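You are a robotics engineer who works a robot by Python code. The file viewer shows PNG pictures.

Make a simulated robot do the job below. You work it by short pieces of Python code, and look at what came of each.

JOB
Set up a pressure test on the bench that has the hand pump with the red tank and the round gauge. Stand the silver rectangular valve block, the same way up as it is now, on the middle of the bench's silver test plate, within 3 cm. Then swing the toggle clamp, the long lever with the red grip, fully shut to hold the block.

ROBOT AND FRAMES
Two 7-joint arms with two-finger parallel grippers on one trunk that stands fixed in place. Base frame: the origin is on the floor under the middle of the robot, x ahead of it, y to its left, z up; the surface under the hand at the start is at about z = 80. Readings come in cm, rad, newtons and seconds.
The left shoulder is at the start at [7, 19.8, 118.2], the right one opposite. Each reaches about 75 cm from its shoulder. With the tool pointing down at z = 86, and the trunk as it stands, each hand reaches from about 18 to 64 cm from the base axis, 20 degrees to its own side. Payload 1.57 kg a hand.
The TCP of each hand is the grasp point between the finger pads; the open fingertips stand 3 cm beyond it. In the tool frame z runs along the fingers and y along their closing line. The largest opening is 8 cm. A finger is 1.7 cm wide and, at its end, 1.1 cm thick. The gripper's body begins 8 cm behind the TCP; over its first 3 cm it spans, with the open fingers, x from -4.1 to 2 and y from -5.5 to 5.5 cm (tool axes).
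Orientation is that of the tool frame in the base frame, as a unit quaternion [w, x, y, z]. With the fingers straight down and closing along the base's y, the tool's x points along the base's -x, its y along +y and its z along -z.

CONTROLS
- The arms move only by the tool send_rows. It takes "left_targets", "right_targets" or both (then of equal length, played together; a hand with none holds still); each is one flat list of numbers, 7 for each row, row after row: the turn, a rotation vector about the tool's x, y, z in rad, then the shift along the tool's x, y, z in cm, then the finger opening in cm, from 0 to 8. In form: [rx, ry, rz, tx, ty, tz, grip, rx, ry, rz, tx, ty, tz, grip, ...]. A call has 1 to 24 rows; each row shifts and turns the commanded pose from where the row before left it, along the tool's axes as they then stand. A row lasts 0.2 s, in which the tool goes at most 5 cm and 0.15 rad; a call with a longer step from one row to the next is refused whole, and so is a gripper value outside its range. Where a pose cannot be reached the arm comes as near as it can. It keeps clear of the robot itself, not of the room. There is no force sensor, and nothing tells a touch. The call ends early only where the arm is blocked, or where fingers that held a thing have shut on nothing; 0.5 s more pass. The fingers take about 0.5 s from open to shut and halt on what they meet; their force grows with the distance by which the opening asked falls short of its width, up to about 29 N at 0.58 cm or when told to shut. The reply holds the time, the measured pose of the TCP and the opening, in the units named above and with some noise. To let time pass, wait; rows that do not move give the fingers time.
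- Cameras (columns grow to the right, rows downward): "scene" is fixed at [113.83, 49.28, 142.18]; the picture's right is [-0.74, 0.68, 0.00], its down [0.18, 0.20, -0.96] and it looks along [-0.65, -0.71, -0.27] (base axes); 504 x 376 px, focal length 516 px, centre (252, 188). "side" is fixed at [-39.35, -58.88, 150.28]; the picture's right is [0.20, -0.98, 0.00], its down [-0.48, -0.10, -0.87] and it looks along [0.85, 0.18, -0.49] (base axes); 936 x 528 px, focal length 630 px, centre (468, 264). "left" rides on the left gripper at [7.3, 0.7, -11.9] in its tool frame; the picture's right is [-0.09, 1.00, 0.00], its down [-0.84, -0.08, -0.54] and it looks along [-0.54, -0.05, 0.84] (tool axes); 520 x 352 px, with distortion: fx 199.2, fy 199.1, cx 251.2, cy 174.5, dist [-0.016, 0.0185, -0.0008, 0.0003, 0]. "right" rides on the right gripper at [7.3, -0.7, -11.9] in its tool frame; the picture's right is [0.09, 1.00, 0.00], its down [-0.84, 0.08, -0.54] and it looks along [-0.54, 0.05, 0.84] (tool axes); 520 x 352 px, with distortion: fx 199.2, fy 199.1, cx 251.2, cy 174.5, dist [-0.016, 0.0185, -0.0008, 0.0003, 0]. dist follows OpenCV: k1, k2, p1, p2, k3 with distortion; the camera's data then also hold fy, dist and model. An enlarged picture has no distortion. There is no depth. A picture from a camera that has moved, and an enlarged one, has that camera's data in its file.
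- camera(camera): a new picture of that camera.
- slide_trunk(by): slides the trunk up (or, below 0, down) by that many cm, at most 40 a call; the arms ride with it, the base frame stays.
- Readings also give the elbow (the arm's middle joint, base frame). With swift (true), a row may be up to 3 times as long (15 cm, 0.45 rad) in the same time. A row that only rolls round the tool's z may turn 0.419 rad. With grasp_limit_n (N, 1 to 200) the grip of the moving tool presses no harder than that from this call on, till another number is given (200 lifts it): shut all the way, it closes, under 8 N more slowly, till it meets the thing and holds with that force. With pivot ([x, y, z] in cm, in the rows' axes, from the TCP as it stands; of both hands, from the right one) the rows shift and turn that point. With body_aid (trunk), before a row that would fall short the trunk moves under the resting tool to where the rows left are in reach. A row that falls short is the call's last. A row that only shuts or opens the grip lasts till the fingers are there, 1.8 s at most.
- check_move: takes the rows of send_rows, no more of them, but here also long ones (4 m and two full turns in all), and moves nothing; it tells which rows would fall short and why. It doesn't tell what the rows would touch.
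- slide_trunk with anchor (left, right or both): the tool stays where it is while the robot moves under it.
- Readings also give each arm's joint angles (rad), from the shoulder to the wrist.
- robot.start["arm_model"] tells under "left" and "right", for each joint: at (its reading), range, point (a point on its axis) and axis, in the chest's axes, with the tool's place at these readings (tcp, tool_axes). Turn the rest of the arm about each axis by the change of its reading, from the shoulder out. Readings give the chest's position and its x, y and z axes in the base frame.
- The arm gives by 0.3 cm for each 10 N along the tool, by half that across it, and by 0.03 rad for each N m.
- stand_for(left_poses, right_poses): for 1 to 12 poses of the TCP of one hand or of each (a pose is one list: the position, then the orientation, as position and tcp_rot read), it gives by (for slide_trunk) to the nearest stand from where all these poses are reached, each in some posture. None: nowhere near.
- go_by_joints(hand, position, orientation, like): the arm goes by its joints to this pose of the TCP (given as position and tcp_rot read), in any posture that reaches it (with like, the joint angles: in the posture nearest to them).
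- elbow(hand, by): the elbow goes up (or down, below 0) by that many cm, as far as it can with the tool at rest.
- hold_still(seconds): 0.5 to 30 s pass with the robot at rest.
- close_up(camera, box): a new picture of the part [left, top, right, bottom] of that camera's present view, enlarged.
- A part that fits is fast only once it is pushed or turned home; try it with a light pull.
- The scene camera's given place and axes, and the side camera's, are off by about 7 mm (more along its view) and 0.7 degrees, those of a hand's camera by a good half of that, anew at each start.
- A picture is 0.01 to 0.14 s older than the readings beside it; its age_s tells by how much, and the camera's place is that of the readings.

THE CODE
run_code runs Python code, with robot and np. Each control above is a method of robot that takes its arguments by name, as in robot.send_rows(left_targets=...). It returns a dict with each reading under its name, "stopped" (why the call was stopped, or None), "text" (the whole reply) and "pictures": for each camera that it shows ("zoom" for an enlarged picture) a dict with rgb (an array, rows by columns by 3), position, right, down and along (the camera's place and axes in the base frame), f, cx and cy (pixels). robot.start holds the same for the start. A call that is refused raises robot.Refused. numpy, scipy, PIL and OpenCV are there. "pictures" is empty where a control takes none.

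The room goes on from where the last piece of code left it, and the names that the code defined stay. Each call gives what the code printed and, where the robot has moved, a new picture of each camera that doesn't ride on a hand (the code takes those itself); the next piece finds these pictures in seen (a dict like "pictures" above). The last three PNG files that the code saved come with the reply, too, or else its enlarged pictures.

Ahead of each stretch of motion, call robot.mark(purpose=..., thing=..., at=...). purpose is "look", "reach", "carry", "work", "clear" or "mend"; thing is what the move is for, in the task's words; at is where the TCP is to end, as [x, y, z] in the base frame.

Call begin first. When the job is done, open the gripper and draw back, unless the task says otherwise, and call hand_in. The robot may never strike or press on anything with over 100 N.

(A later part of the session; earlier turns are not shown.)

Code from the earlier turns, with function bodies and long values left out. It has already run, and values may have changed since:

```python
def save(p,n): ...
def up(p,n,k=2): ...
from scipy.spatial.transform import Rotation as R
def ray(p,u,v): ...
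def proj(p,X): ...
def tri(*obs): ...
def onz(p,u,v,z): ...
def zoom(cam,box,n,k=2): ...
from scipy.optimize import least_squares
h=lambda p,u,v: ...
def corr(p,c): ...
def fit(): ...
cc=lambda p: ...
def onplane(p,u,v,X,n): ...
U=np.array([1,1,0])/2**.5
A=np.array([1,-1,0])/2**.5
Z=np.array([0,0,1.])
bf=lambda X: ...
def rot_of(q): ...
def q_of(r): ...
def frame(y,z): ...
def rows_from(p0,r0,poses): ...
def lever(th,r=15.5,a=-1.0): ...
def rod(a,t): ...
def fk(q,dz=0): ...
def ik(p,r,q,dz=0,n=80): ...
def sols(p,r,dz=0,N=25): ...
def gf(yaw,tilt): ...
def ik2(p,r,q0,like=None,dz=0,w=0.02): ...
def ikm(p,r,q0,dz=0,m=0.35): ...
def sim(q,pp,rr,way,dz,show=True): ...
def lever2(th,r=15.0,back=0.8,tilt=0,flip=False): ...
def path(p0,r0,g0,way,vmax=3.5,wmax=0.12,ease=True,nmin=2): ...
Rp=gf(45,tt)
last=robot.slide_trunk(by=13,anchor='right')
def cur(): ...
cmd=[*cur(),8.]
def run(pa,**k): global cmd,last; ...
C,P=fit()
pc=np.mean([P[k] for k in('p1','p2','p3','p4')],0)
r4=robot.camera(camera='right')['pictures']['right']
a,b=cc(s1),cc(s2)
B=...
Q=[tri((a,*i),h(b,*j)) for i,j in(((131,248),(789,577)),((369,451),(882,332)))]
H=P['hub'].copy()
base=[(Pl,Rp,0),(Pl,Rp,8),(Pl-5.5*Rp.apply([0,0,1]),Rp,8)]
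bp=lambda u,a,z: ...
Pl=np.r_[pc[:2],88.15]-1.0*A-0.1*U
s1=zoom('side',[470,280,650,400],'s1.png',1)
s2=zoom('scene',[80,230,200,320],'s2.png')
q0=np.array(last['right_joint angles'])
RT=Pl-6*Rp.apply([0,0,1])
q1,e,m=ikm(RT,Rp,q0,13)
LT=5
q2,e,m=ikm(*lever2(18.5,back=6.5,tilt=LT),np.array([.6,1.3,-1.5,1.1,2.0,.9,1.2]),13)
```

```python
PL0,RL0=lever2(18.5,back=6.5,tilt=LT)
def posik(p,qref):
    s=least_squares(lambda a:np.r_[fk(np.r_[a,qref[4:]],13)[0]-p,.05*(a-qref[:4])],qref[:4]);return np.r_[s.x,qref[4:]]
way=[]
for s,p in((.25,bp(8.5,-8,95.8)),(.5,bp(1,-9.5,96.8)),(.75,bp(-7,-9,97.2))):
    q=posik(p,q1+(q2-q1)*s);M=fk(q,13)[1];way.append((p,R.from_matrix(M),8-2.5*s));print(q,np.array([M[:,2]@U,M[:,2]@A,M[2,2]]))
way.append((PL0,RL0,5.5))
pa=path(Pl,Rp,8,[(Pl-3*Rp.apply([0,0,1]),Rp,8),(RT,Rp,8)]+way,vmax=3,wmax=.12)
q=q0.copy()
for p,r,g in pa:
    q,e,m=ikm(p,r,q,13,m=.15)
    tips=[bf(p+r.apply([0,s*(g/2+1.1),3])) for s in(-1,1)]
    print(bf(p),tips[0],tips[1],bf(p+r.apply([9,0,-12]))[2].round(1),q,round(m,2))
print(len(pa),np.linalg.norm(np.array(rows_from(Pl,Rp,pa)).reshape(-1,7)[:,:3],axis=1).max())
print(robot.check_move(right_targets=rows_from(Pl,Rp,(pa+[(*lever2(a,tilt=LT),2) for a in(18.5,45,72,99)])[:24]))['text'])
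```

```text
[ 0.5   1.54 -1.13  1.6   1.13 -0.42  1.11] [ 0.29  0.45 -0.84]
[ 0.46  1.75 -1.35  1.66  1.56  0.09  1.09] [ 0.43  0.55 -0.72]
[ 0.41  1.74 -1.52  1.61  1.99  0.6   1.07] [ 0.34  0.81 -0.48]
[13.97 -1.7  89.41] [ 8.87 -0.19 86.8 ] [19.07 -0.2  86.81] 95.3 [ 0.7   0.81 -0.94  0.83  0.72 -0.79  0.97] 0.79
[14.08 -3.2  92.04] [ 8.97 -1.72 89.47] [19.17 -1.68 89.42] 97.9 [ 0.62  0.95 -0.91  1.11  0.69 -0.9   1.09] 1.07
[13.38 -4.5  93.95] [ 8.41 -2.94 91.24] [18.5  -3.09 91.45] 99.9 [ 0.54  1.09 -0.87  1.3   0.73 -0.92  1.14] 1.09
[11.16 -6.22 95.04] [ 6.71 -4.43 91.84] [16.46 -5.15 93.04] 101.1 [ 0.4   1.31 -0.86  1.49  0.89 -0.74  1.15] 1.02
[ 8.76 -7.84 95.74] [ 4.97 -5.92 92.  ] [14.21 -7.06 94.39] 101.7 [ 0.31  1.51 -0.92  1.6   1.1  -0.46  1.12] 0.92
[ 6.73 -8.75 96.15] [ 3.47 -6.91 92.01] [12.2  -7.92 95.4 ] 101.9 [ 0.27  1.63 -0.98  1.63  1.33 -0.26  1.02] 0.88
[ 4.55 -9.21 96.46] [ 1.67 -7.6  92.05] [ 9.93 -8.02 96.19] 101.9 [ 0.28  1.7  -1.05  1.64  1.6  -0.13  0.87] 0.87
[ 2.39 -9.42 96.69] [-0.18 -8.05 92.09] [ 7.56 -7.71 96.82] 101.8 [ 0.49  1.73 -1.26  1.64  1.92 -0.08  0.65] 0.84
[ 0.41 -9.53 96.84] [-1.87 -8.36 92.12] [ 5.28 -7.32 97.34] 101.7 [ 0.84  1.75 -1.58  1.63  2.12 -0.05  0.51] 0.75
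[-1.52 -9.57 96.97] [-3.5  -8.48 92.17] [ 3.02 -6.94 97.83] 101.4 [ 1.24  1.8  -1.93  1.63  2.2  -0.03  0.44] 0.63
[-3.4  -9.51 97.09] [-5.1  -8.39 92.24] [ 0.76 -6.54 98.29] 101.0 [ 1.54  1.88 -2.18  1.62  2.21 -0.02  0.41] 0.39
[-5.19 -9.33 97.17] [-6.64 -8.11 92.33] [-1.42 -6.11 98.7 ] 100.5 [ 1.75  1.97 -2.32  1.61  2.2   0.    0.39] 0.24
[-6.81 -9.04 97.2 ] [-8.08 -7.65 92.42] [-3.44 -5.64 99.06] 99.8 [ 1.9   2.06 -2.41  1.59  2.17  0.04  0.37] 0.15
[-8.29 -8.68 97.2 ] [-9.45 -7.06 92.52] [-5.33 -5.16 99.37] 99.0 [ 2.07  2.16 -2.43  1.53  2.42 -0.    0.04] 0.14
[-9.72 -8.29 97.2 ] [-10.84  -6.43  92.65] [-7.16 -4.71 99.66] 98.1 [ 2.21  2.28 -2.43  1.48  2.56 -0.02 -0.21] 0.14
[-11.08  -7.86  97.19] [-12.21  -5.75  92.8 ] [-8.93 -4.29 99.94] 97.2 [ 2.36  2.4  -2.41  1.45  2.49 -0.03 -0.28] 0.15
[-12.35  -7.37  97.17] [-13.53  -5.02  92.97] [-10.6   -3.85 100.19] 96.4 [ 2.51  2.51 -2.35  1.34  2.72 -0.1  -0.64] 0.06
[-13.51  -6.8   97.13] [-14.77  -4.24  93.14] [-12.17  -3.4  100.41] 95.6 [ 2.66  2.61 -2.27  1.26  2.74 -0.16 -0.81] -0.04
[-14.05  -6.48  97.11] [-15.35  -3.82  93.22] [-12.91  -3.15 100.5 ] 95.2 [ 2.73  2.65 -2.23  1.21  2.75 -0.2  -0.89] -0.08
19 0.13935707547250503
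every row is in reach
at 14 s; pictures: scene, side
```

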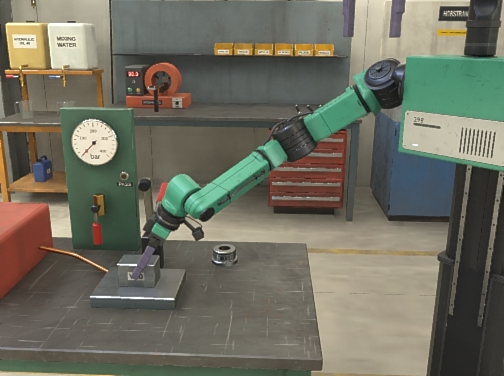

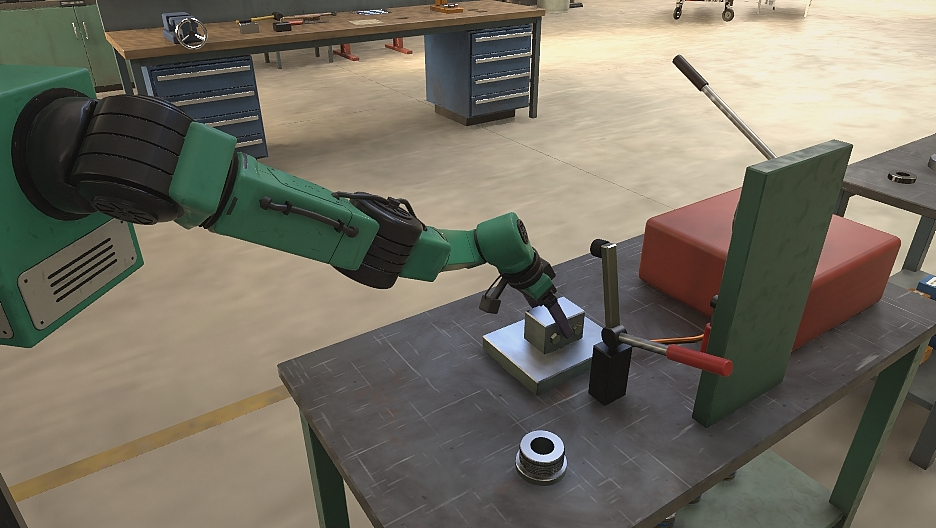

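```python
for LT in (12,20):
    PL0,RL0=lever2(18.5,back=6.5,tilt=LT,flip=True)
    dr=(Rp.inv()*RL0).as_rotvec();print('LT',LT,np.degrees(np.linalg.norm(dr)))
    way=[(p,Rp*R.from_rotvec(dr*s),8-2.5*s) for s,p in((.25,bp(8.5,-7.5,96)),(.5,bp(1,-9.5,98)),(.75,bp(-7,-9,99)),(1,PL0))]
    pa=path(Pl,Rp,8,[(Pl-3*Rp.apply([0,0,1]),Rp,8),(RT,Rp,8)]+way,vmax=3,wmax=.125)
    q=q0.copy()
    ext=[(*lever2(a,tilt=LT,flip=True),2) for a in(18.5,30,45,60,72,85,99)]
    for p,r,g in pa+ext:
        q,e,m=ikm(p,r,q,13,m=.15)
        tips=[bf(p+r.apply([0,s*(g/2+1.1),3])) for s in(-1,1)]
        print(bf(p),tips[0],tips[1],q,round(m,2))
    print(len(pa),np.linalg.norm(np.array(rows_from(Pl,Rp,pa)).reshape(-1,7)[:,:3],axis=1).max())
    c=robot.check_move(right_targets=rows_from(Pl,Rp,pa[1::2]+pa[-1:]+ext));print(c['text'],c.keys())
```

```text
LT 12 113.86597541735638
[13.97 -1.72 89.44] [ 8.87 -0.21 86.85] [19.07 -0.22 86.84] [ 0.7   0.81 -0.94  0.83  0.72 -0.79  0.97] 0.79
[14.08 -3.28 92.19] [ 8.98 -1.8  89.58] [19.18 -1.78 89.61] [ 0.61  0.96 -0.9   1.12  0.7  -0.9   1.09] 1.09
[13.5  -4.4  93.87] [ 8.41 -2.82 91.37] [18.53 -2.94 91.2 ] [ 0.56  1.06 -0.89  1.28  0.69 -0.95  1.14] 1.06
[12.28 -5.3  94.68] [ 7.19 -3.41 92.6 ] [17.09 -4.03 91.66] [ 0.51  1.13 -0.9   1.39  0.65 -0.98  1.16] 1.03
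[10.83 -6.21 95.24] [ 5.78 -3.87 93.8 ] [15.29 -5.17 91.76] [ 0.47  1.2  -0.93  1.48  0.57 -1.    1.16] 1.0
[ 9.28 -7.08 95.73] [ 4.39 -4.28 95.01] [13.27 -6.24 91.77] [ 0.43  1.27 -0.97  1.57  0.47 -1.03  1.15] 0.95
[ 7.72 -7.87 96.28] [ 3.09 -4.68 96.22] [11.2  -7.16 91.93] [ 0.39  1.33 -1.    1.64  0.38 -1.05  1.14] 0.88
[ 5.92 -8.52 96.85] [ 1.62 -5.04 97.33] [ 8.91 -7.86 92.22] [ 0.34  1.4  -1.04  1.69  0.3  -1.05  1.14] 0.82
[ 3.96 -9.02 97.37] [ 0.02 -5.31 98.31] [ 6.49 -8.37 92.54] [ 0.3   1.47 -1.07  1.74  0.22 -1.04  1.15] 0.78
[ 1.97 -9.37 97.81] [-1.57 -5.5  99.16] [ 4.04 -8.7  92.85] [ 0.26  1.54 -1.11  1.76  0.13 -1.02  1.16] 0.75
[ 0.05 -9.58 98.17] [-3.05 -5.57 99.89] [ 1.64 -8.84 93.11] [ 0.22  1.59 -1.15  1.77  0.04 -1.01  1.18] 0.75
[-2.   -9.62 98.51] [ -4.6   -5.51 100.58] [-0.88 -8.78 93.41] [ 0.18  1.63 -1.19  1.75 -0.07 -0.99  1.2 ] 0.76
[-4.07 -9.5  98.8 ] [ -6.14  -5.32 101.17] [-3.43 -8.52 93.71] [ 0.15  1.66 -1.23  1.72 -0.18 -0.98  1.23] 0.8
[-6.07 -9.21 98.97] [ -7.58  -5.02 101.59] [-5.89 -8.06 93.94] [ 0.11  1.68 -1.27  1.66 -0.3  -0.97  1.25] 0.85
[-7.89 -8.77 98.98] [ -8.82  -4.61 101.79] [-8.13 -7.43 94.07] [ 0.08  1.67 -1.3   1.58 -0.42 -0.96  1.28] 0.89
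[-9.65 -8.23 98.83] [-10.02  -4.15 101.76] [-10.28  -6.68  94.08] [ 0.06  1.65 -1.32  1.48 -0.53 -0.95  1.3 ] 0.91
[-11.36  -7.58  98.54] [-11.18  -3.61 101.54] [-12.34  -5.81  94.  ] [ 0.03  1.62 -1.34  1.36 -0.65 -0.95  1.33] 0.95
[-13.01  -6.8   98.12] [-12.28  -2.98 101.11] [-14.27  -4.79  93.82] [ 0.02  1.56 -1.36  1.2  -0.77 -0.94  1.36] 1.01
[-13.8   -6.36  97.85] [-12.8   -2.62 100.83] [-15.19  -4.22  93.69] [ 0.02  1.52 -1.36  1.12 -0.83 -0.93  1.38] 1.04
[-14.17  -0.78  96.73] [-13.72   2.59  98.09] [-15.02   1.72  94.19] [ 0.23  1.3  -1.38  0.64 -1.08 -0.67  1.54] 0.61
[-12.91  -0.78  99.46] [-12.19   2.59 100.7 ] [-14.25   1.72  97.14] [ 0.23  1.42 -1.37  0.89 -0.87 -0.73  1.12] 0.85
[-10.49  -0.78 102.54] [ -9.48   2.59 103.55] [-12.38   1.72 100.64] [ 0.26  1.51 -1.35  1.11 -0.68 -0.82  0.63] 1.06
[ -7.36  -0.78 104.89] [ -6.12   2.59 105.6 ] [ -9.68   1.72 103.55] [ 0.31  1.53 -1.32  1.25 -0.57 -0.93  0.18] 1.04
[ -4.48  -0.78 106.13] [ -3.12   2.59 106.57] [ -7.02   1.72 105.3 ] [ 0.35  1.5  -1.29  1.31 -0.52 -1.01 -0.15] 1.0
[ -1.14  -0.78 106.77] [  0.28   2.59 106.9 ] [ -3.81   1.72 106.54] [ 0.41  1.42 -1.28  1.31 -0.52 -1.09 -0.47] 0.91
[  2.51  -0.78 106.6 ] [  3.92   2.59 106.38] [ -0.13   1.72 107.02] [ 0.48  1.31 -1.29  1.26 -0.55 -1.16 -0.78] 0.84
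19 0.1592157477756667
every row is in reach dict_keys(['stopped', 'text', 'every row is in reach', 'pictures'])
LT 20 110.6734651781458
[13.97 -1.7  89.41] [ 8.87 -0.19 86.81] [19.07 -0.2  86.81] [ 0.7   0.81 -0.94  0.82  0.72 -0.79  0.97] 0.79
[14.07 -3.22 92.08] [ 8.97 -1.73 89.47] [19.17 -1.71 89.5 ] [ 0.61  0.96 -0.9   1.11  0.7  -0.9   1.09] 1.08
[13.56 -4.35 93.82] [ 8.47 -2.78 91.3 ] [18.6  -2.89 91.16] [ 0.56  1.05 -0.89  1.28  0.69 -0.95  1.14] 1.06
[12.35 -5.25 94.64] [ 7.28 -3.37 92.51] [17.19 -4.   91.66] [ 0.52  1.13 -0.9   1.38  0.66 -0.97  1.15] 1.03
[10.9  -6.16 95.22] [ 5.88 -3.84 93.67] [15.41 -5.2  91.77] [ 0.48  1.2  -0.93  1.48  0.6  -0.99  1.13] 1.01
[ 9.35 -7.05 95.71] [ 4.48 -4.24 94.82] [13.41 -6.35 91.79] [ 0.44  1.27 -0.96  1.56  0.53 -1.01  1.11] 0.95
[ 7.78 -7.85 96.26] [ 3.18 -4.63 95.97] [11.35 -7.34 91.95] [ 0.4   1.34 -0.99  1.64  0.45 -1.03  1.09] 0.88
[ 5.98 -8.5  96.83] [ 1.7  -4.97 97.04] [ 9.08 -8.11 92.23] [ 0.36  1.42 -1.03  1.7   0.39 -1.02  1.08] 0.82
[ 4.02 -9.01 97.35] [ 0.09 -5.22 97.99] [ 6.65 -8.68 92.55] [ 0.32  1.49 -1.06  1.74  0.32 -1.    1.08] 0.77
[ 2.03 -9.37 97.8 ] [-1.52 -5.39 98.8 ] [ 4.2  -9.05 92.85] [ 0.28  1.56 -1.1   1.78  0.24 -0.97  1.09] 0.74
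[ 0.09 -9.58 98.16] [-3.03 -5.44 99.49] [ 1.79 -9.25 93.09] [ 0.24  1.62 -1.14  1.79  0.15 -0.95  1.1 ] 0.73
[-1.97 -9.64 98.5 ] [ -4.61  -5.36 100.15] [-0.76 -9.26 93.37] [ 0.21  1.67 -1.18  1.78  0.05 -0.92  1.11] 0.73
[-4.07 -9.53 98.8 ] [ -6.2   -5.16 100.71] [-3.35 -9.06 93.64] [ 0.17  1.71 -1.22  1.75 -0.07 -0.89  1.14] 0.76
[-6.06 -9.23 98.97] [ -7.65  -4.81 101.11] [-5.82 -8.63 93.85] [ 0.14  1.73 -1.26  1.7  -0.18 -0.86  1.16] 0.81
[-7.84 -8.75 99.  ] [ -8.88  -4.32 101.3 ] [-8.05 -7.98 93.96] [ 0.12  1.73 -1.29  1.63 -0.3  -0.84  1.18] 0.83
[-9.55 -8.15 98.98] [-10.04  -3.76 101.4 ] [-10.17  -7.2   94.08] [ 0.09  1.72 -1.32  1.55 -0.42 -0.82  1.21] 0.84
[-11.21  -7.45  98.92] [-11.16  -3.13 101.39] [-12.2   -6.29  94.19] [ 0.07  1.7  -1.34  1.45 -0.55 -0.81  1.24] 0.86
[-12.78  -6.6   98.79] [-12.21  -2.39 101.26] [-14.1   -5.21  94.26] [ 0.05  1.67 -1.35  1.33 -0.67 -0.79  1.27] 0.9
[-13.52  -6.11  98.68] [-12.7   -1.97 101.14] [-14.99  -4.61  94.28] [ 0.05  1.64 -1.35  1.26 -0.74 -0.78  1.29] 0.92
[-14.14  -0.75  96.83] [-13.84   2.79  97.73] [-15.09   1.35  93.99] [ 0.21  1.4  -1.32  0.79 -0.98 -0.52  1.41] 0.76
[-12.85  -0.75  99.55] [-12.38   2.79 100.37] [-14.35   1.35  96.95] [ 0.22  1.5  -1.32  1.02 -0.67 -0.63  0.92] 0.99
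[-10.41  -0.75 102.61] [ -9.74   2.79 103.28] [-12.53   1.35 100.49] [ 0.26  1.55 -1.29  1.22 -0.44 -0.79  0.39] 1.02
[ -7.26  -0.75 104.94] [ -6.44   2.79 105.41] [ -9.86   1.35 103.44] [ 0.32  1.52 -1.25  1.32 -0.34 -0.96 -0.05] 1.04
[ -4.38  -0.75 106.16] [ -3.47   2.79 106.46] [ -7.23   1.35 105.24] [ 0.37  1.45 -1.23  1.34 -0.34 -1.09 -0.35] 0.92
[ -1.03  -0.75 106.78] [ -0.09   2.79 106.86] [ -4.02   1.35 106.52] [ 0.45  1.35 -1.24  1.3  -0.38 -1.2  -0.63] 0.81
[  2.62  -0.75 106.59] [  3.55   2.79 106.44] [ -0.35   1.35 107.05] [ 0.53  1.21 -1.28  1.2  -0.46 -1.28 -0.88] 0.73
19 0.15484250027678192
every row is in reach dict_keys(['stopped', 'text', 'every row is in reach', 'pictures'])
at 14 s; pictures: scene, side
```

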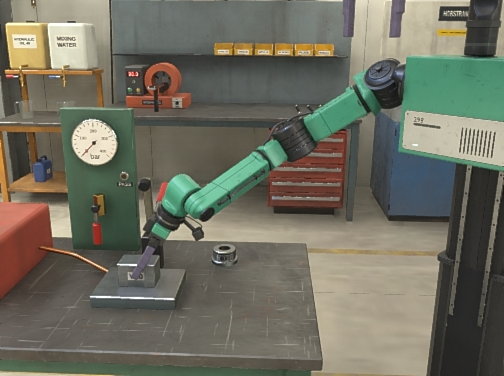

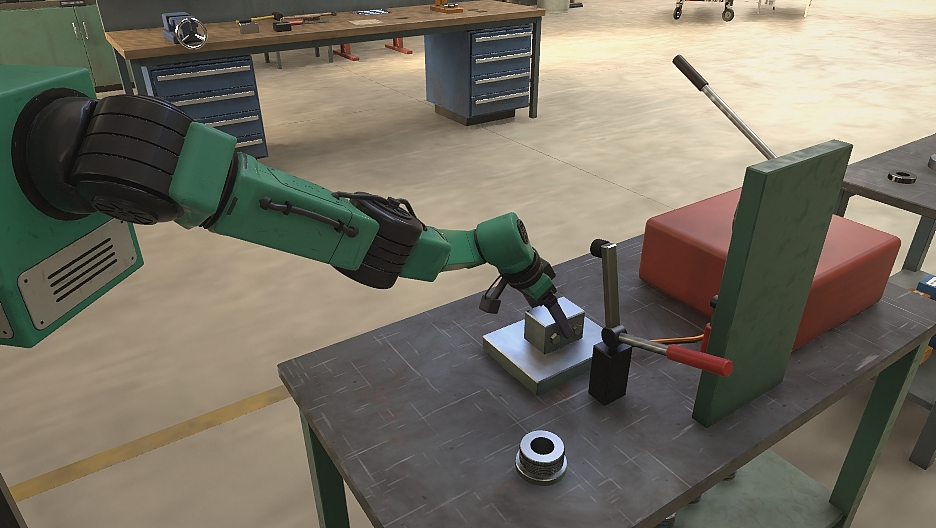

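```python
LT=15;LR=15.5
lv=lambda th,back=0.6:lever2(th,r=LR,back=back,tilt=LT,flip=True)
zt=Rp.apply([0,0,1])
robot.mark(purpose='clear',thing='silver valve block',at=[float(x) for x in RT])
ok=run([(Pl,Rp,8),(Pl-1.2*zt,Rp,8),(Pl-3.6*zt,Rp,8),(RT,Rp,8)])
PL0,RL0=lv(18.5,6.5);dr=(Rp.inv()*RL0).as_rotvec()
if ok:
    robot.mark(purpose='reach',thing="toggle clamp's red grip",at=[float(x) for x in lv(18.5)[0]])
    way=[(p,Rp*R.from_rotvec(dr*s),8-2.5*s) for s,p in((.25,bp(8.5,-7.5,96)),(.5,bp(1,-9.5,98)),(.75,bp(-7,-9,98.8)),(1,PL0))]
    run(path(*cmd,way,vmax=3.2,wmax=.14))
r5=robot.camera(camera='right')['pictures']['right'];r5['cam']='right';up(r5,'r5.png')
s1=zoom('side',[500,230,780,420],'s1.png',1);s2=zoom('scene',[80,150,260,320],'s2.png')
```

```text
clock: 15.9
left_position: [39.05, -3.41, 144.58]
left_tcp_rot: [0.0, -0.001, 1.0, 0.001]
left_grip_width: 8.03
left_joint angles: [2.543, -0.042, -1.672, 0.923, 2.477, -2.009, 1.129]
left_elbow: [21.38, 15.94, 151.35]
right_position: [52.24, -52.23, 93.5]
right_tcp_rot: [0.241, 0.37, 0.891, -0.101]
right_grip_width: 7.98
right_joint angles: [0.586, 1.037, -0.911, 1.251, 0.689, -0.935, 1.161]
right_elbow: [16.65, -40.21, 119.86]
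right joints allow a turn about the tool's z of: [2.967, -4.363]
trunk travel left (down, up): [-88.5, 5.5]
chest position: [0.29, -0.15, 131.14]
chest axes: [[1.0, 0.0001, -0.0021], [0.0, 1.0, 0.0014], [0.0021, -0.0014, 1.0]]
err [0.07 0.12 0.15] [ 0.15 -0.31  0.06]
clock: 20.2
left_position: [38.93, -3.58, 144.46]
left_tcp_rot: [0.0, 0.0, 1.0, 0.001]
left_grip_width: 8.03
left_joint angles: [2.541, -0.042, -1.672, 0.922, 2.477, -2.009, 1.127]
left_elbow: [21.41, 16.25, 151.42]
right_position: [30.81, -70.48, 98.47]
right_tcp_rot: [0.113, -0.388, 0.687, -0.604]
right_grip_width: 5.5
right_joint angles: [0.0, 1.592, -1.349, 1.192, -0.794, -0.885, 1.361]
right_elbow: [7.52, -45.03, 128.89]
right joints allow a turn about the tool's z of: [1.571, -4.363]
trunk travel left (down, up): [-88.5, 5.5]
chest position: [0.13, -0.37, 131.19]
chest axes: [[1.0, 0.0, -0.0016], [0.0, 1.0, 0.0022], [0.0016, -0.0022, 1.0]]
err [0.17 0.13 0.14] [0.   0.09 0.27]
at 20 s; pictures: scene, side, r5.png, s1.png, s2.png
```

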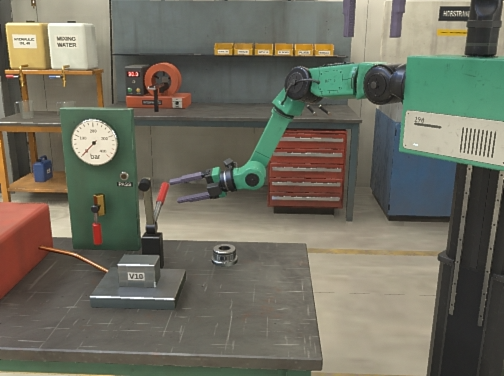

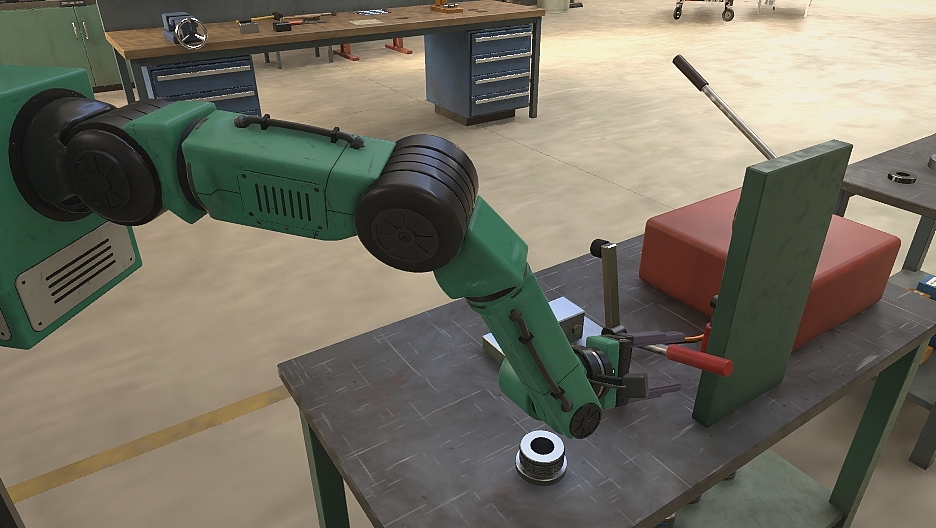

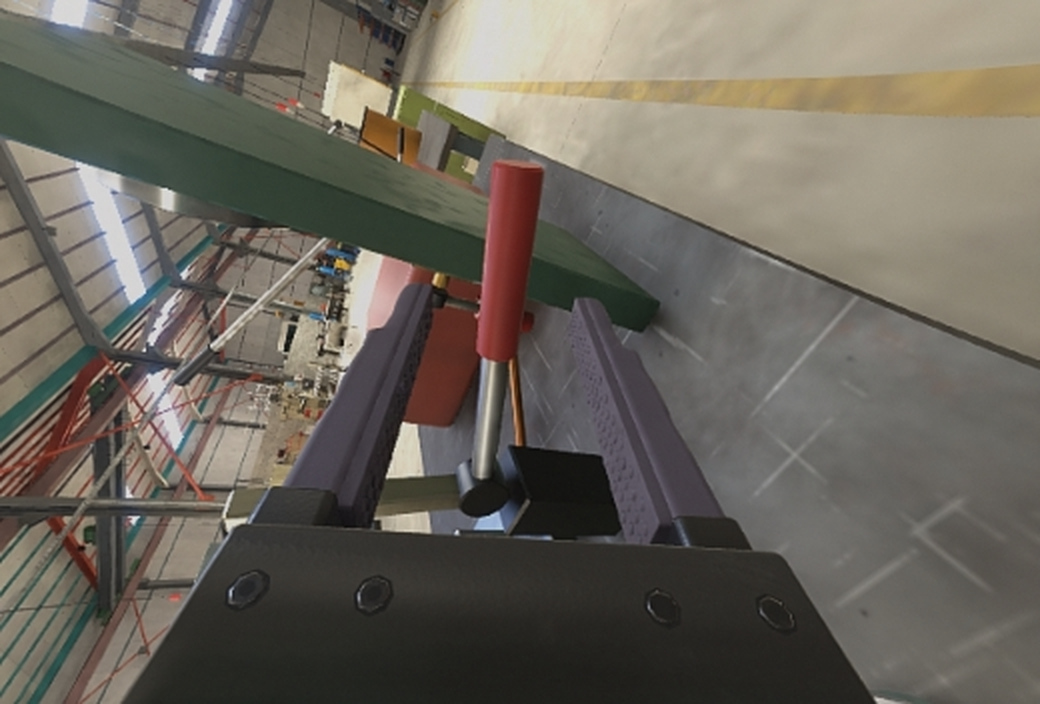

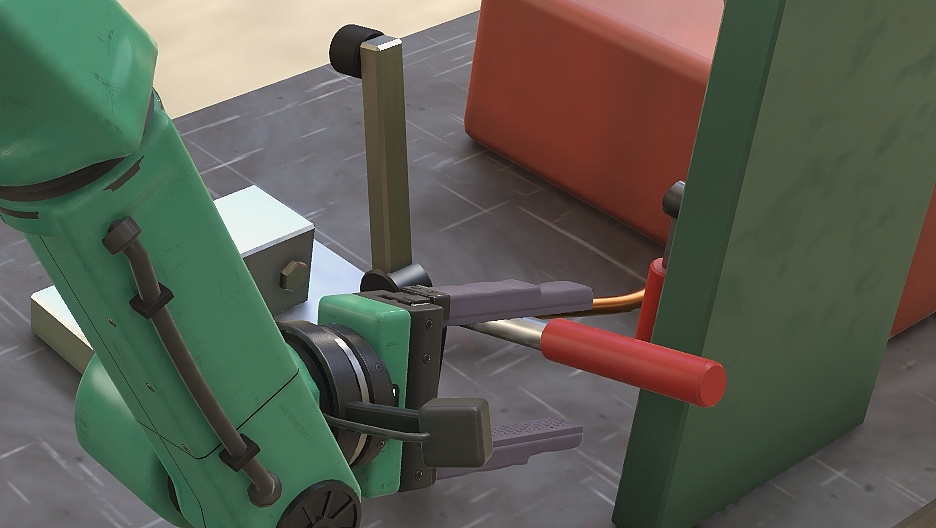

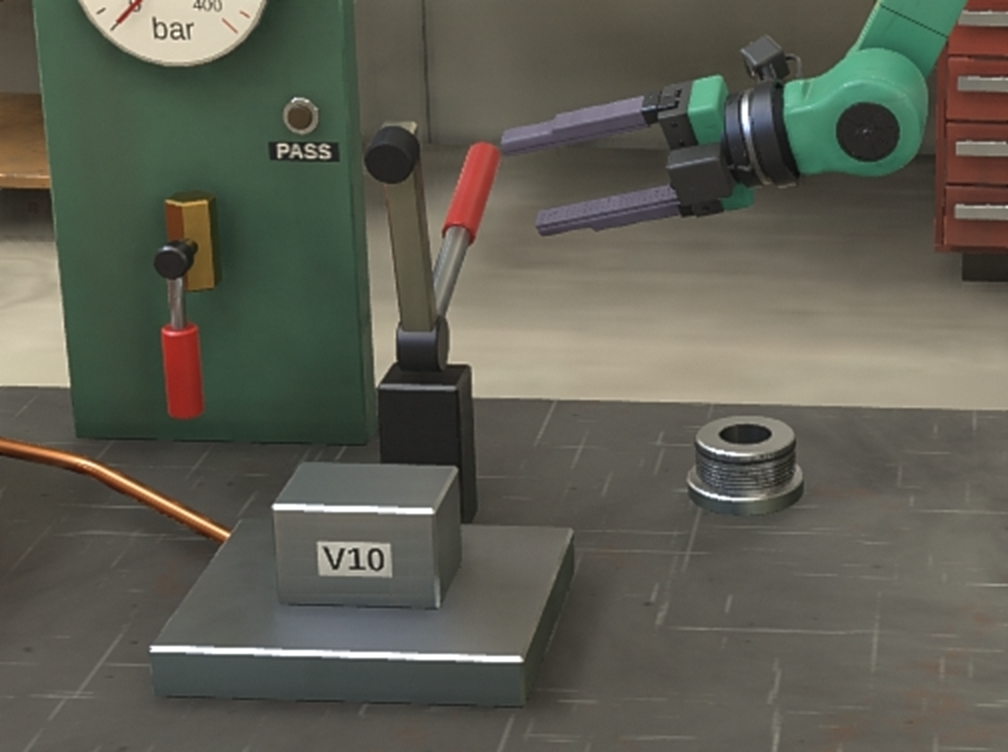

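```python
for k in('tip','gripstart','hub','armtop'): print(k,proj(cc(r5),P[k])*2)
run([(*lv(18.5,5.3),5.5),(*lv(18.5,3.2),5.2),(*lv(18.5,1.4),4.8),(*lv(18.5),4.4),(*lv(18.5),0)])
r6=robot.camera(camera='right')['pictures']['right'];r6['cam']='right';up(r6,'r6.png')
s2=zoom('scene',[80,150,260,320],'s2.png')
```

```text
tip [518.91 157.99]
gripstart [497.99 346.85]
hub [484.61 482.36]
armtop [230.07 506.34]
clock: 22.7
left_position: [38.95, -3.56, 144.46]
left_tcp_rot: [0.0, 0.0, 1.0, 0.001]
left_grip_width: 8.03
left_joint angles: [2.541, -0.04, -1.672, 0.923, 2.477, -2.009, 1.127]
left_elbow: [21.66, 16.31, 151.57]
right_position: [34.44, -74.9, 97.0]
right_tcp_rot: [0.113, -0.389, 0.686, -0.604]
right_grip_width: 2.25
right_joint angles: [0.154, 1.347, -1.267, 0.707, -1.087, -0.607, 1.513]
right_elbow: [8.93, -43.43, 123.39]
right joints allow a turn about the tool's z of: [1.396, -4.538]
trunk travel left (down, up): [-88.5, 5.5]
chest position: [0.18, -0.37, 131.19]
chest axes: [[1.0, 0.0001, -0.0019], [-0.0001, 1.0, 0.0022], [0.0019, -0.0022, 1.0]]
err [0.11 0.08 0.12] [0.06 0.01 0.14]
at 23 s; pictures: scene, side, r6.png, s2.png
```

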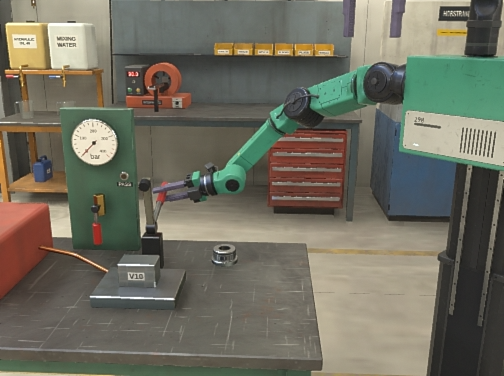

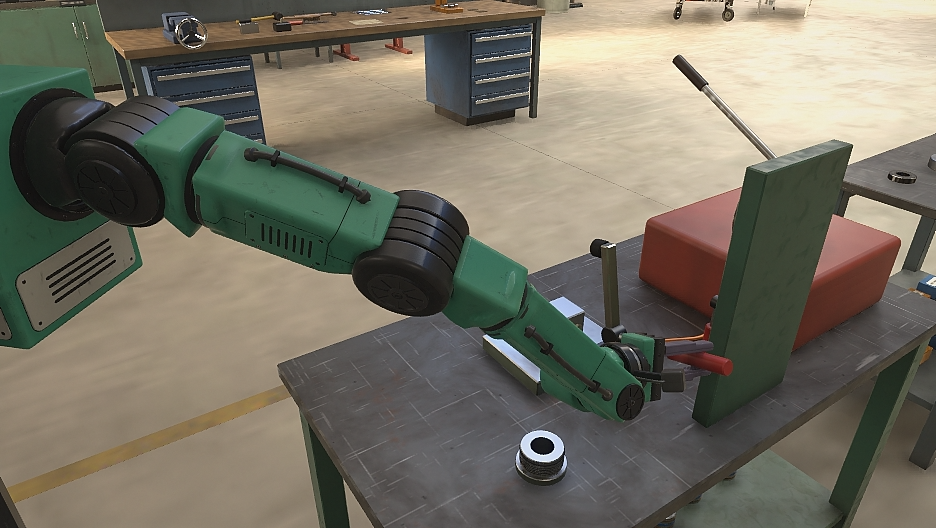

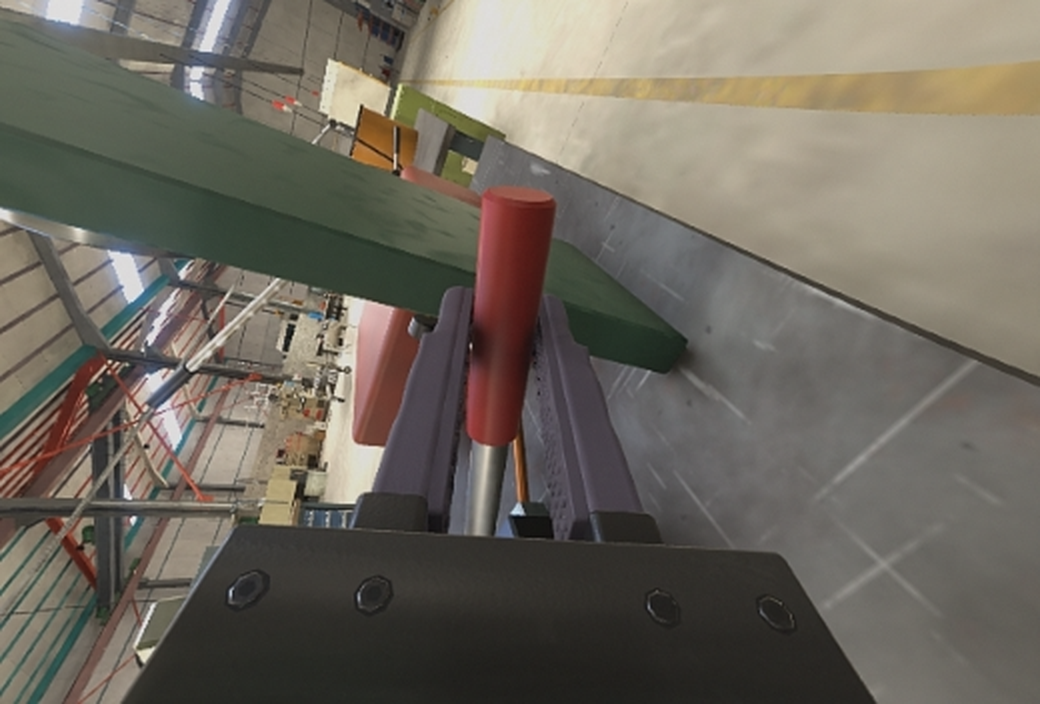

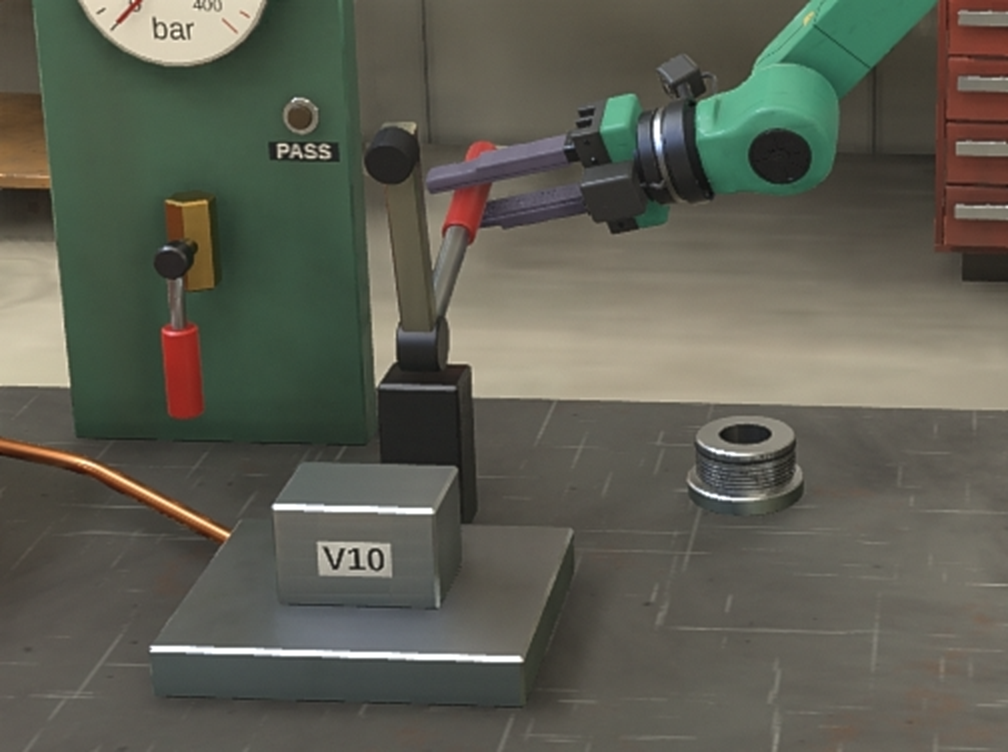

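```python
robot.mark(purpose='work',thing='toggle clamp, swing shut',at=[float(x) for x in lv(96)[0]])
ths=[21,25.5,31,37,43,49,55,61,67,73,78.5,83.5,87.5,90.5,92.5,94]
run([(*lv(a),0) for a in ths])
def levang():
    p,r=cur();g=bf(p+r.apply([0,0,.6]));print('lever angle',np.degrees(np.arctan2(g[2]-H[2],-g[0])),'r',np.hypot(g[0],g[2]-H[2]),'a',g[1])
levang()
r7=robot.camera(camera='right')['pictures']['right'];r7['cam']='right';up(r7,'r7.png')
s1=zoom('side',[480,190,760,410],'s1.png',1);s2=zoom('scene',[100,215,190,295],'s2.png')
```

```text
clock: 26.5
left_position: [39.15, -3.42, 144.48]
left_tcp_rot: [-0.002, 0.0, 1.0, -0.001]
left_grip_width: 8.03
left_joint angles: [2.545, -0.044, -1.669, 0.923, 2.478, -2.009, 1.134]
left_elbow: [21.12, 15.86, 151.51]
right_position: [45.95, -63.31, 107.46]
right_tcp_rot: [0.379, 0.621, -0.325, 0.605]
right_grip_width: 2.31
right_joint angles: [0.354, 1.323, -1.112, 1.306, -0.518, -1.176, -0.773]
right_elbow: [10.88, -43.22, 123.7]
right joints allow a turn about the tool's z of: [4.189, -2.269]
trunk travel left (down, up): [-88.5, 5.5]
chest position: [0.58, -0.05, 131.16]
chest axes: [[1.0, -0.0002, -0.0046], [0.0002, 1.0, -0.0002], [0.0046, 0.0002, 1.0]]
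err [0.39 0.44 0.2 ] [ 0.27  0.04 -0.57]
lever angle 96.093558562798 r 15.746816111799335 a -0.03392088901767497
at 26 s; pictures: scene, side, r7.png, s1.png, s2.png
```

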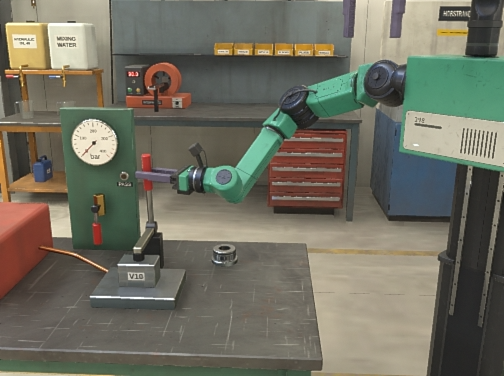

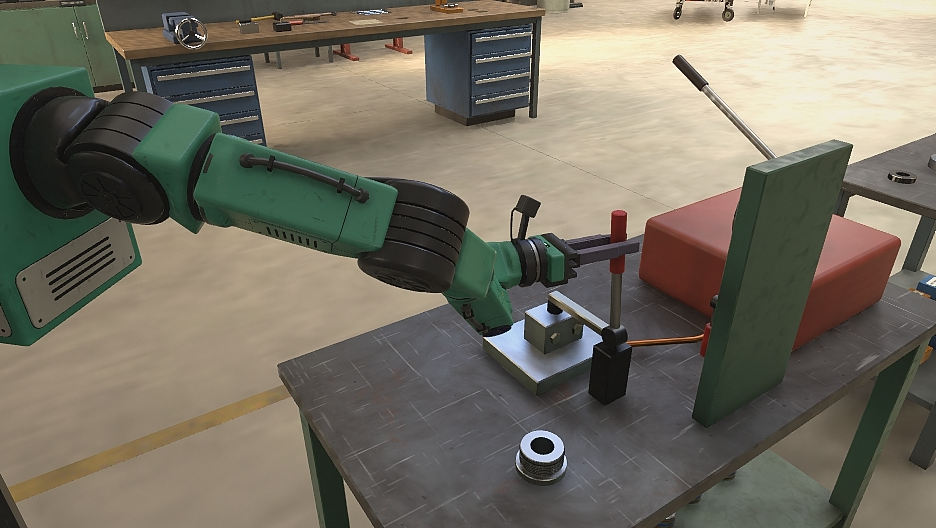

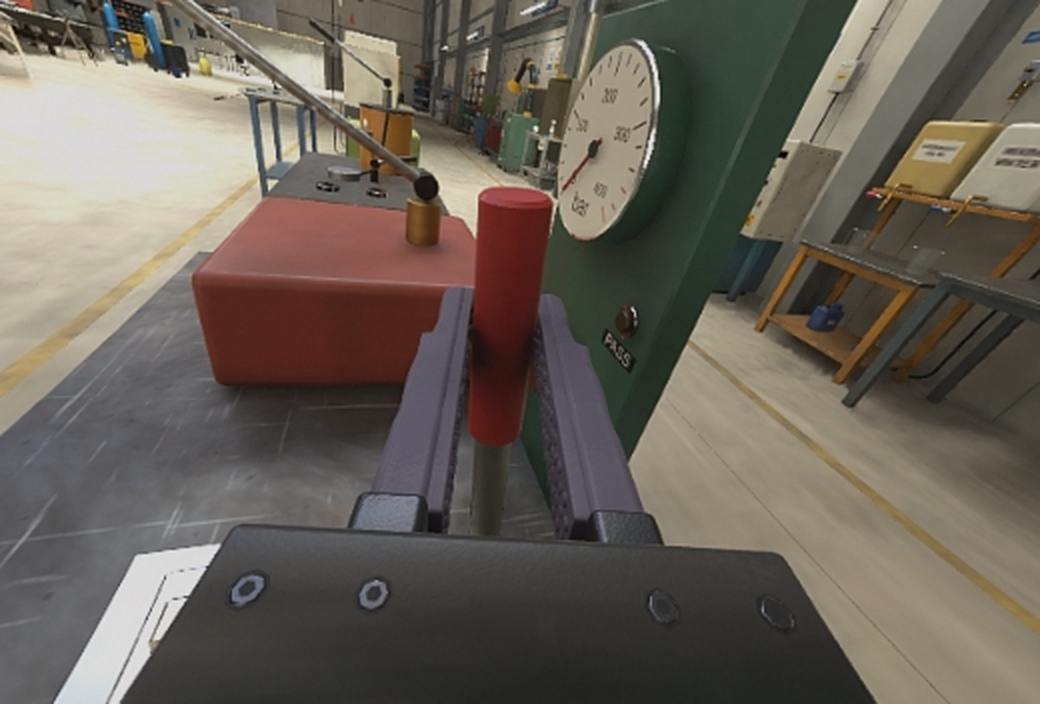

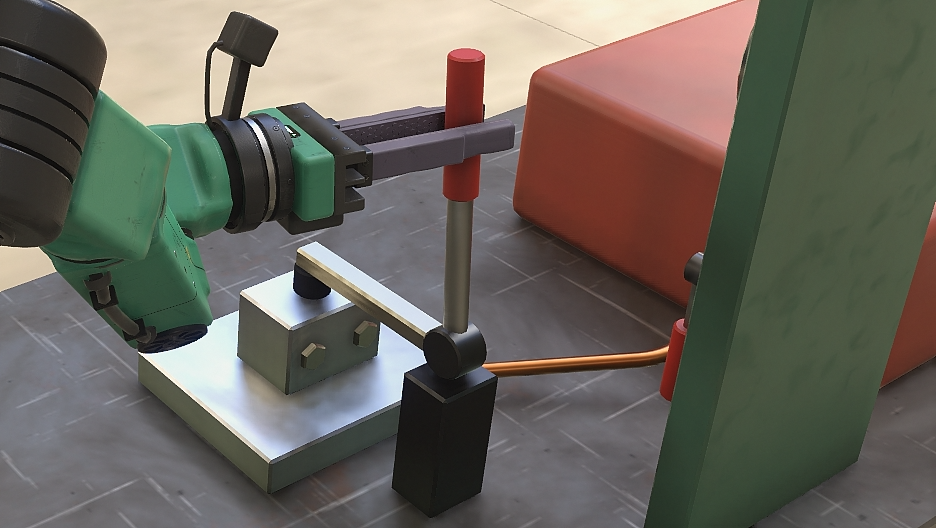

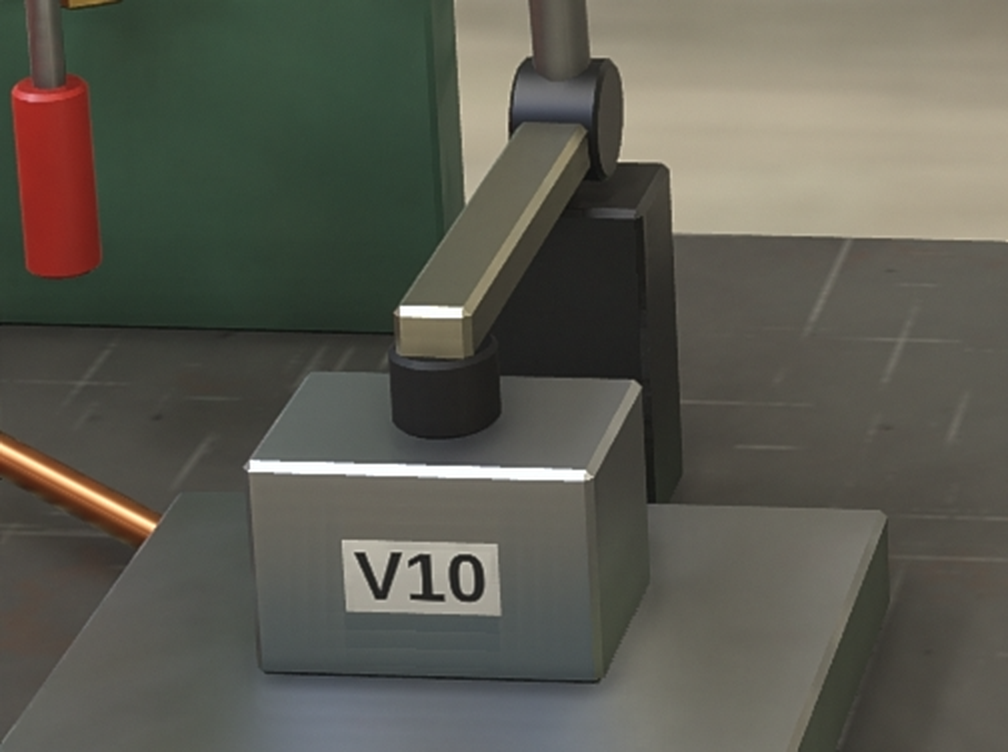

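```python
s1['cam']='side';s2['cam']='scene'
print('tip',bf(onplane(cc(s1),466,54,H,A)),'arm end',bf(tri((cc(s1),307,246),h(cc(s2),433,312))[0]))
prev=s1
run([(*lv(96),0),(*lv(97.5),0)])
levang()
s1=zoom('side',[480,190,760,410],'s1.png',1);s2=zoom('scene',[100,215,190,295],'s2.png')
def redc(p):
    im=p['rgb'][40:110,420:505].astype(int);m=(im[...,0]>1.9*im[...,1])&(im[...,0]>60);y,x=np.nonzero(m);return x.mean()+420,y.min()+40
print(redc(prev),redc(s1))
```

```text
tip [  2.1    0.   112.35] arm end [14.93  0.04 92.29]
clock: 27.4
left_position: [38.86, -3.59, 144.56]
left_tcp_rot: [-0.001, 0.0, 1.0, 0.0]
left_grip_width: 8.03
left_joint angles: [2.539, -0.04, -1.67, 0.925, 2.475, -2.009, 1.129]
left_elbow: [21.23, 15.85, 151.44]
right_position: [45.96, -63.31, 107.44]
right_tcp_rot: [0.392, 0.619, -0.314, 0.604]
right_grip_width: 2.27
right_joint angles: [0.37, 1.292, -1.114, 1.276, -0.539, -1.19, -0.813]
right_elbow: [11.66, -43.42, 123.0]
right joints allow a turn about the tool's z of: [4.014, -2.269]
trunk travel left (down, up): [-88.5, 5.5]
chest position: [0.13, -0.34, 131.25]
chest axes: [[1.0, -0.001, -0.001], [0.001, 1.0, 0.0024], [0.001, -0.0024, 1.0]]
err [-0.26 -0.23  0.28] [-0.02  0.17  1.16]
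lever angle 96.11591901830425 r 15.738420728942366 a -0.02765293732914358
(np.float64(464.72429481346677), np.int64(49)) (np.float64(464.72984054669706), np.int64(49))
at 27 s; pictures: scene, side, s1.png, s2.png
```

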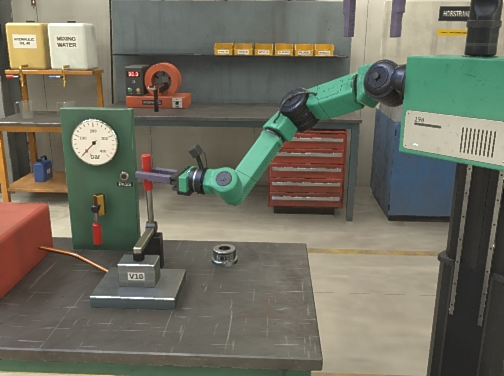

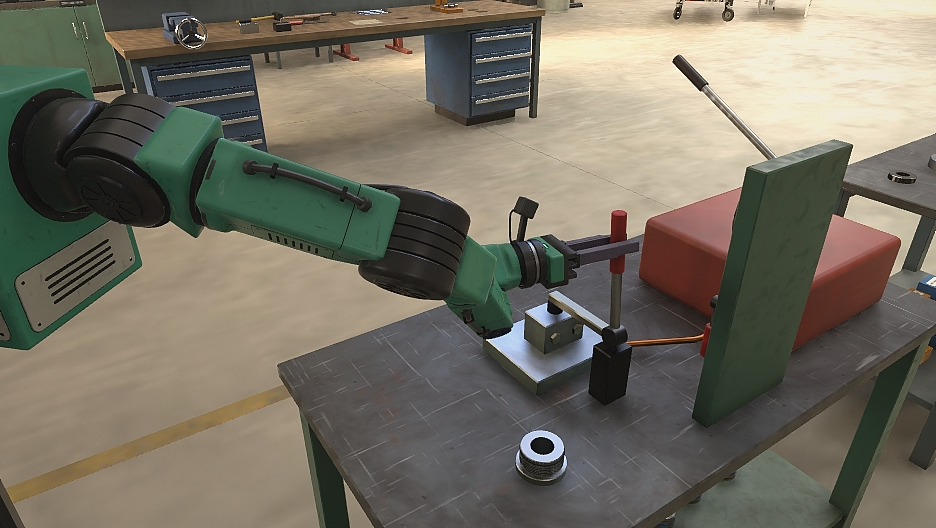

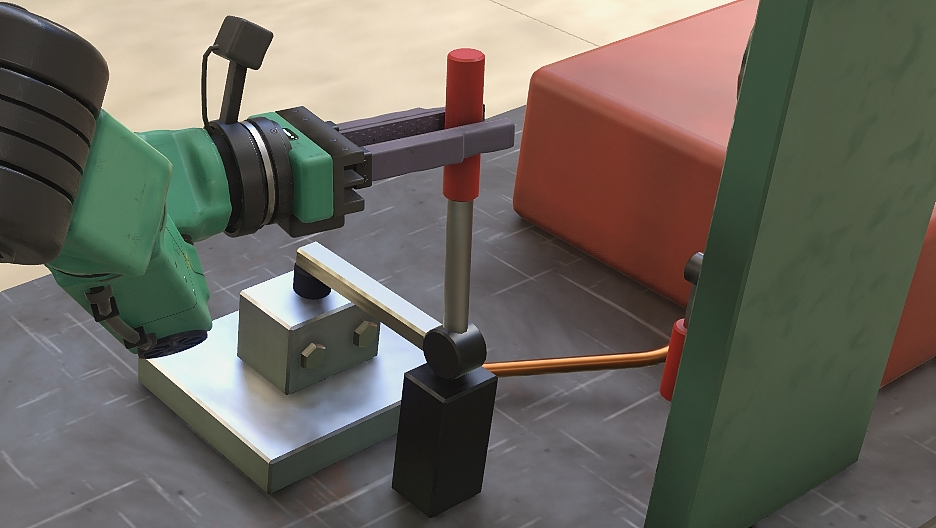

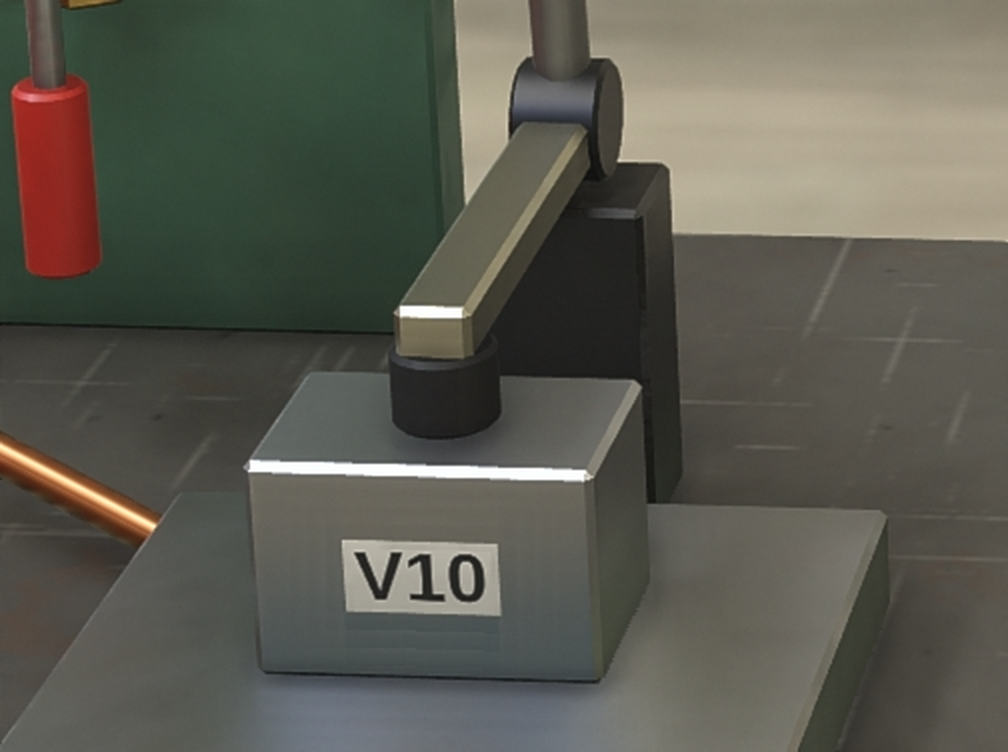

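```python
pe,re=lv(97.5);ze=re.apply([0,0,1]);END=pe-6*ze-8*A
robot.mark(purpose='clear',thing="toggle clamp's red grip",at=[float(x) for x in END])
run([(pe,re,6.5)]+path(pe,re,6.5,[(pe-6*ze,re,8),(END,re,8)],vmax=3))
s1=zoom('side',[480,190,760,410],'s1.png',1);s2=zoom('scene',[80,230,200,320],'s2.png')
print(redc(prev),redc(s1))
```

```text
clock: 29.5
left_position: [39.05, -3.53, 144.5]
left_tcp_rot: [-0.001, -0.001, 1.0, 0.0]
left_grip_width: 8.03
left_joint angles: [2.539, -0.044, -1.67, 0.92, 2.473, -2.011, 1.129]
left_elbow: [21.23, 15.85, 151.44]
right_position: [37.58, -52.07, 107.15]
right_tcp_rot: [0.395, 0.623, -0.307, 0.601]
right_grip_width: 7.98
right_joint angles: [0.143, 1.48, -1.18, 1.874, -0.506, -1.682, -0.777]
right_elbow: [9.0, -44.42, 126.32]
right joints allow a turn about the tool's z of: [3.84, -2.094]
trunk travel left (down, up): [-88.5, 5.5]
chest position: [0.21, -0.2, 131.18]
chest axes: [[1.0, 0.0, -0.0017], [0.0, 1.0, 0.0015], [0.0017, -0.0015, 1.0]]
err [0.02 0.17 0.19] [0.32 0.1  0.18]
(np.float64(464.72429481346677), np.int64(49)) (np.float64(464.77115559599633), np.int64(49))
at 29 s; pictures: scene, side, s1.png, s2.png
```

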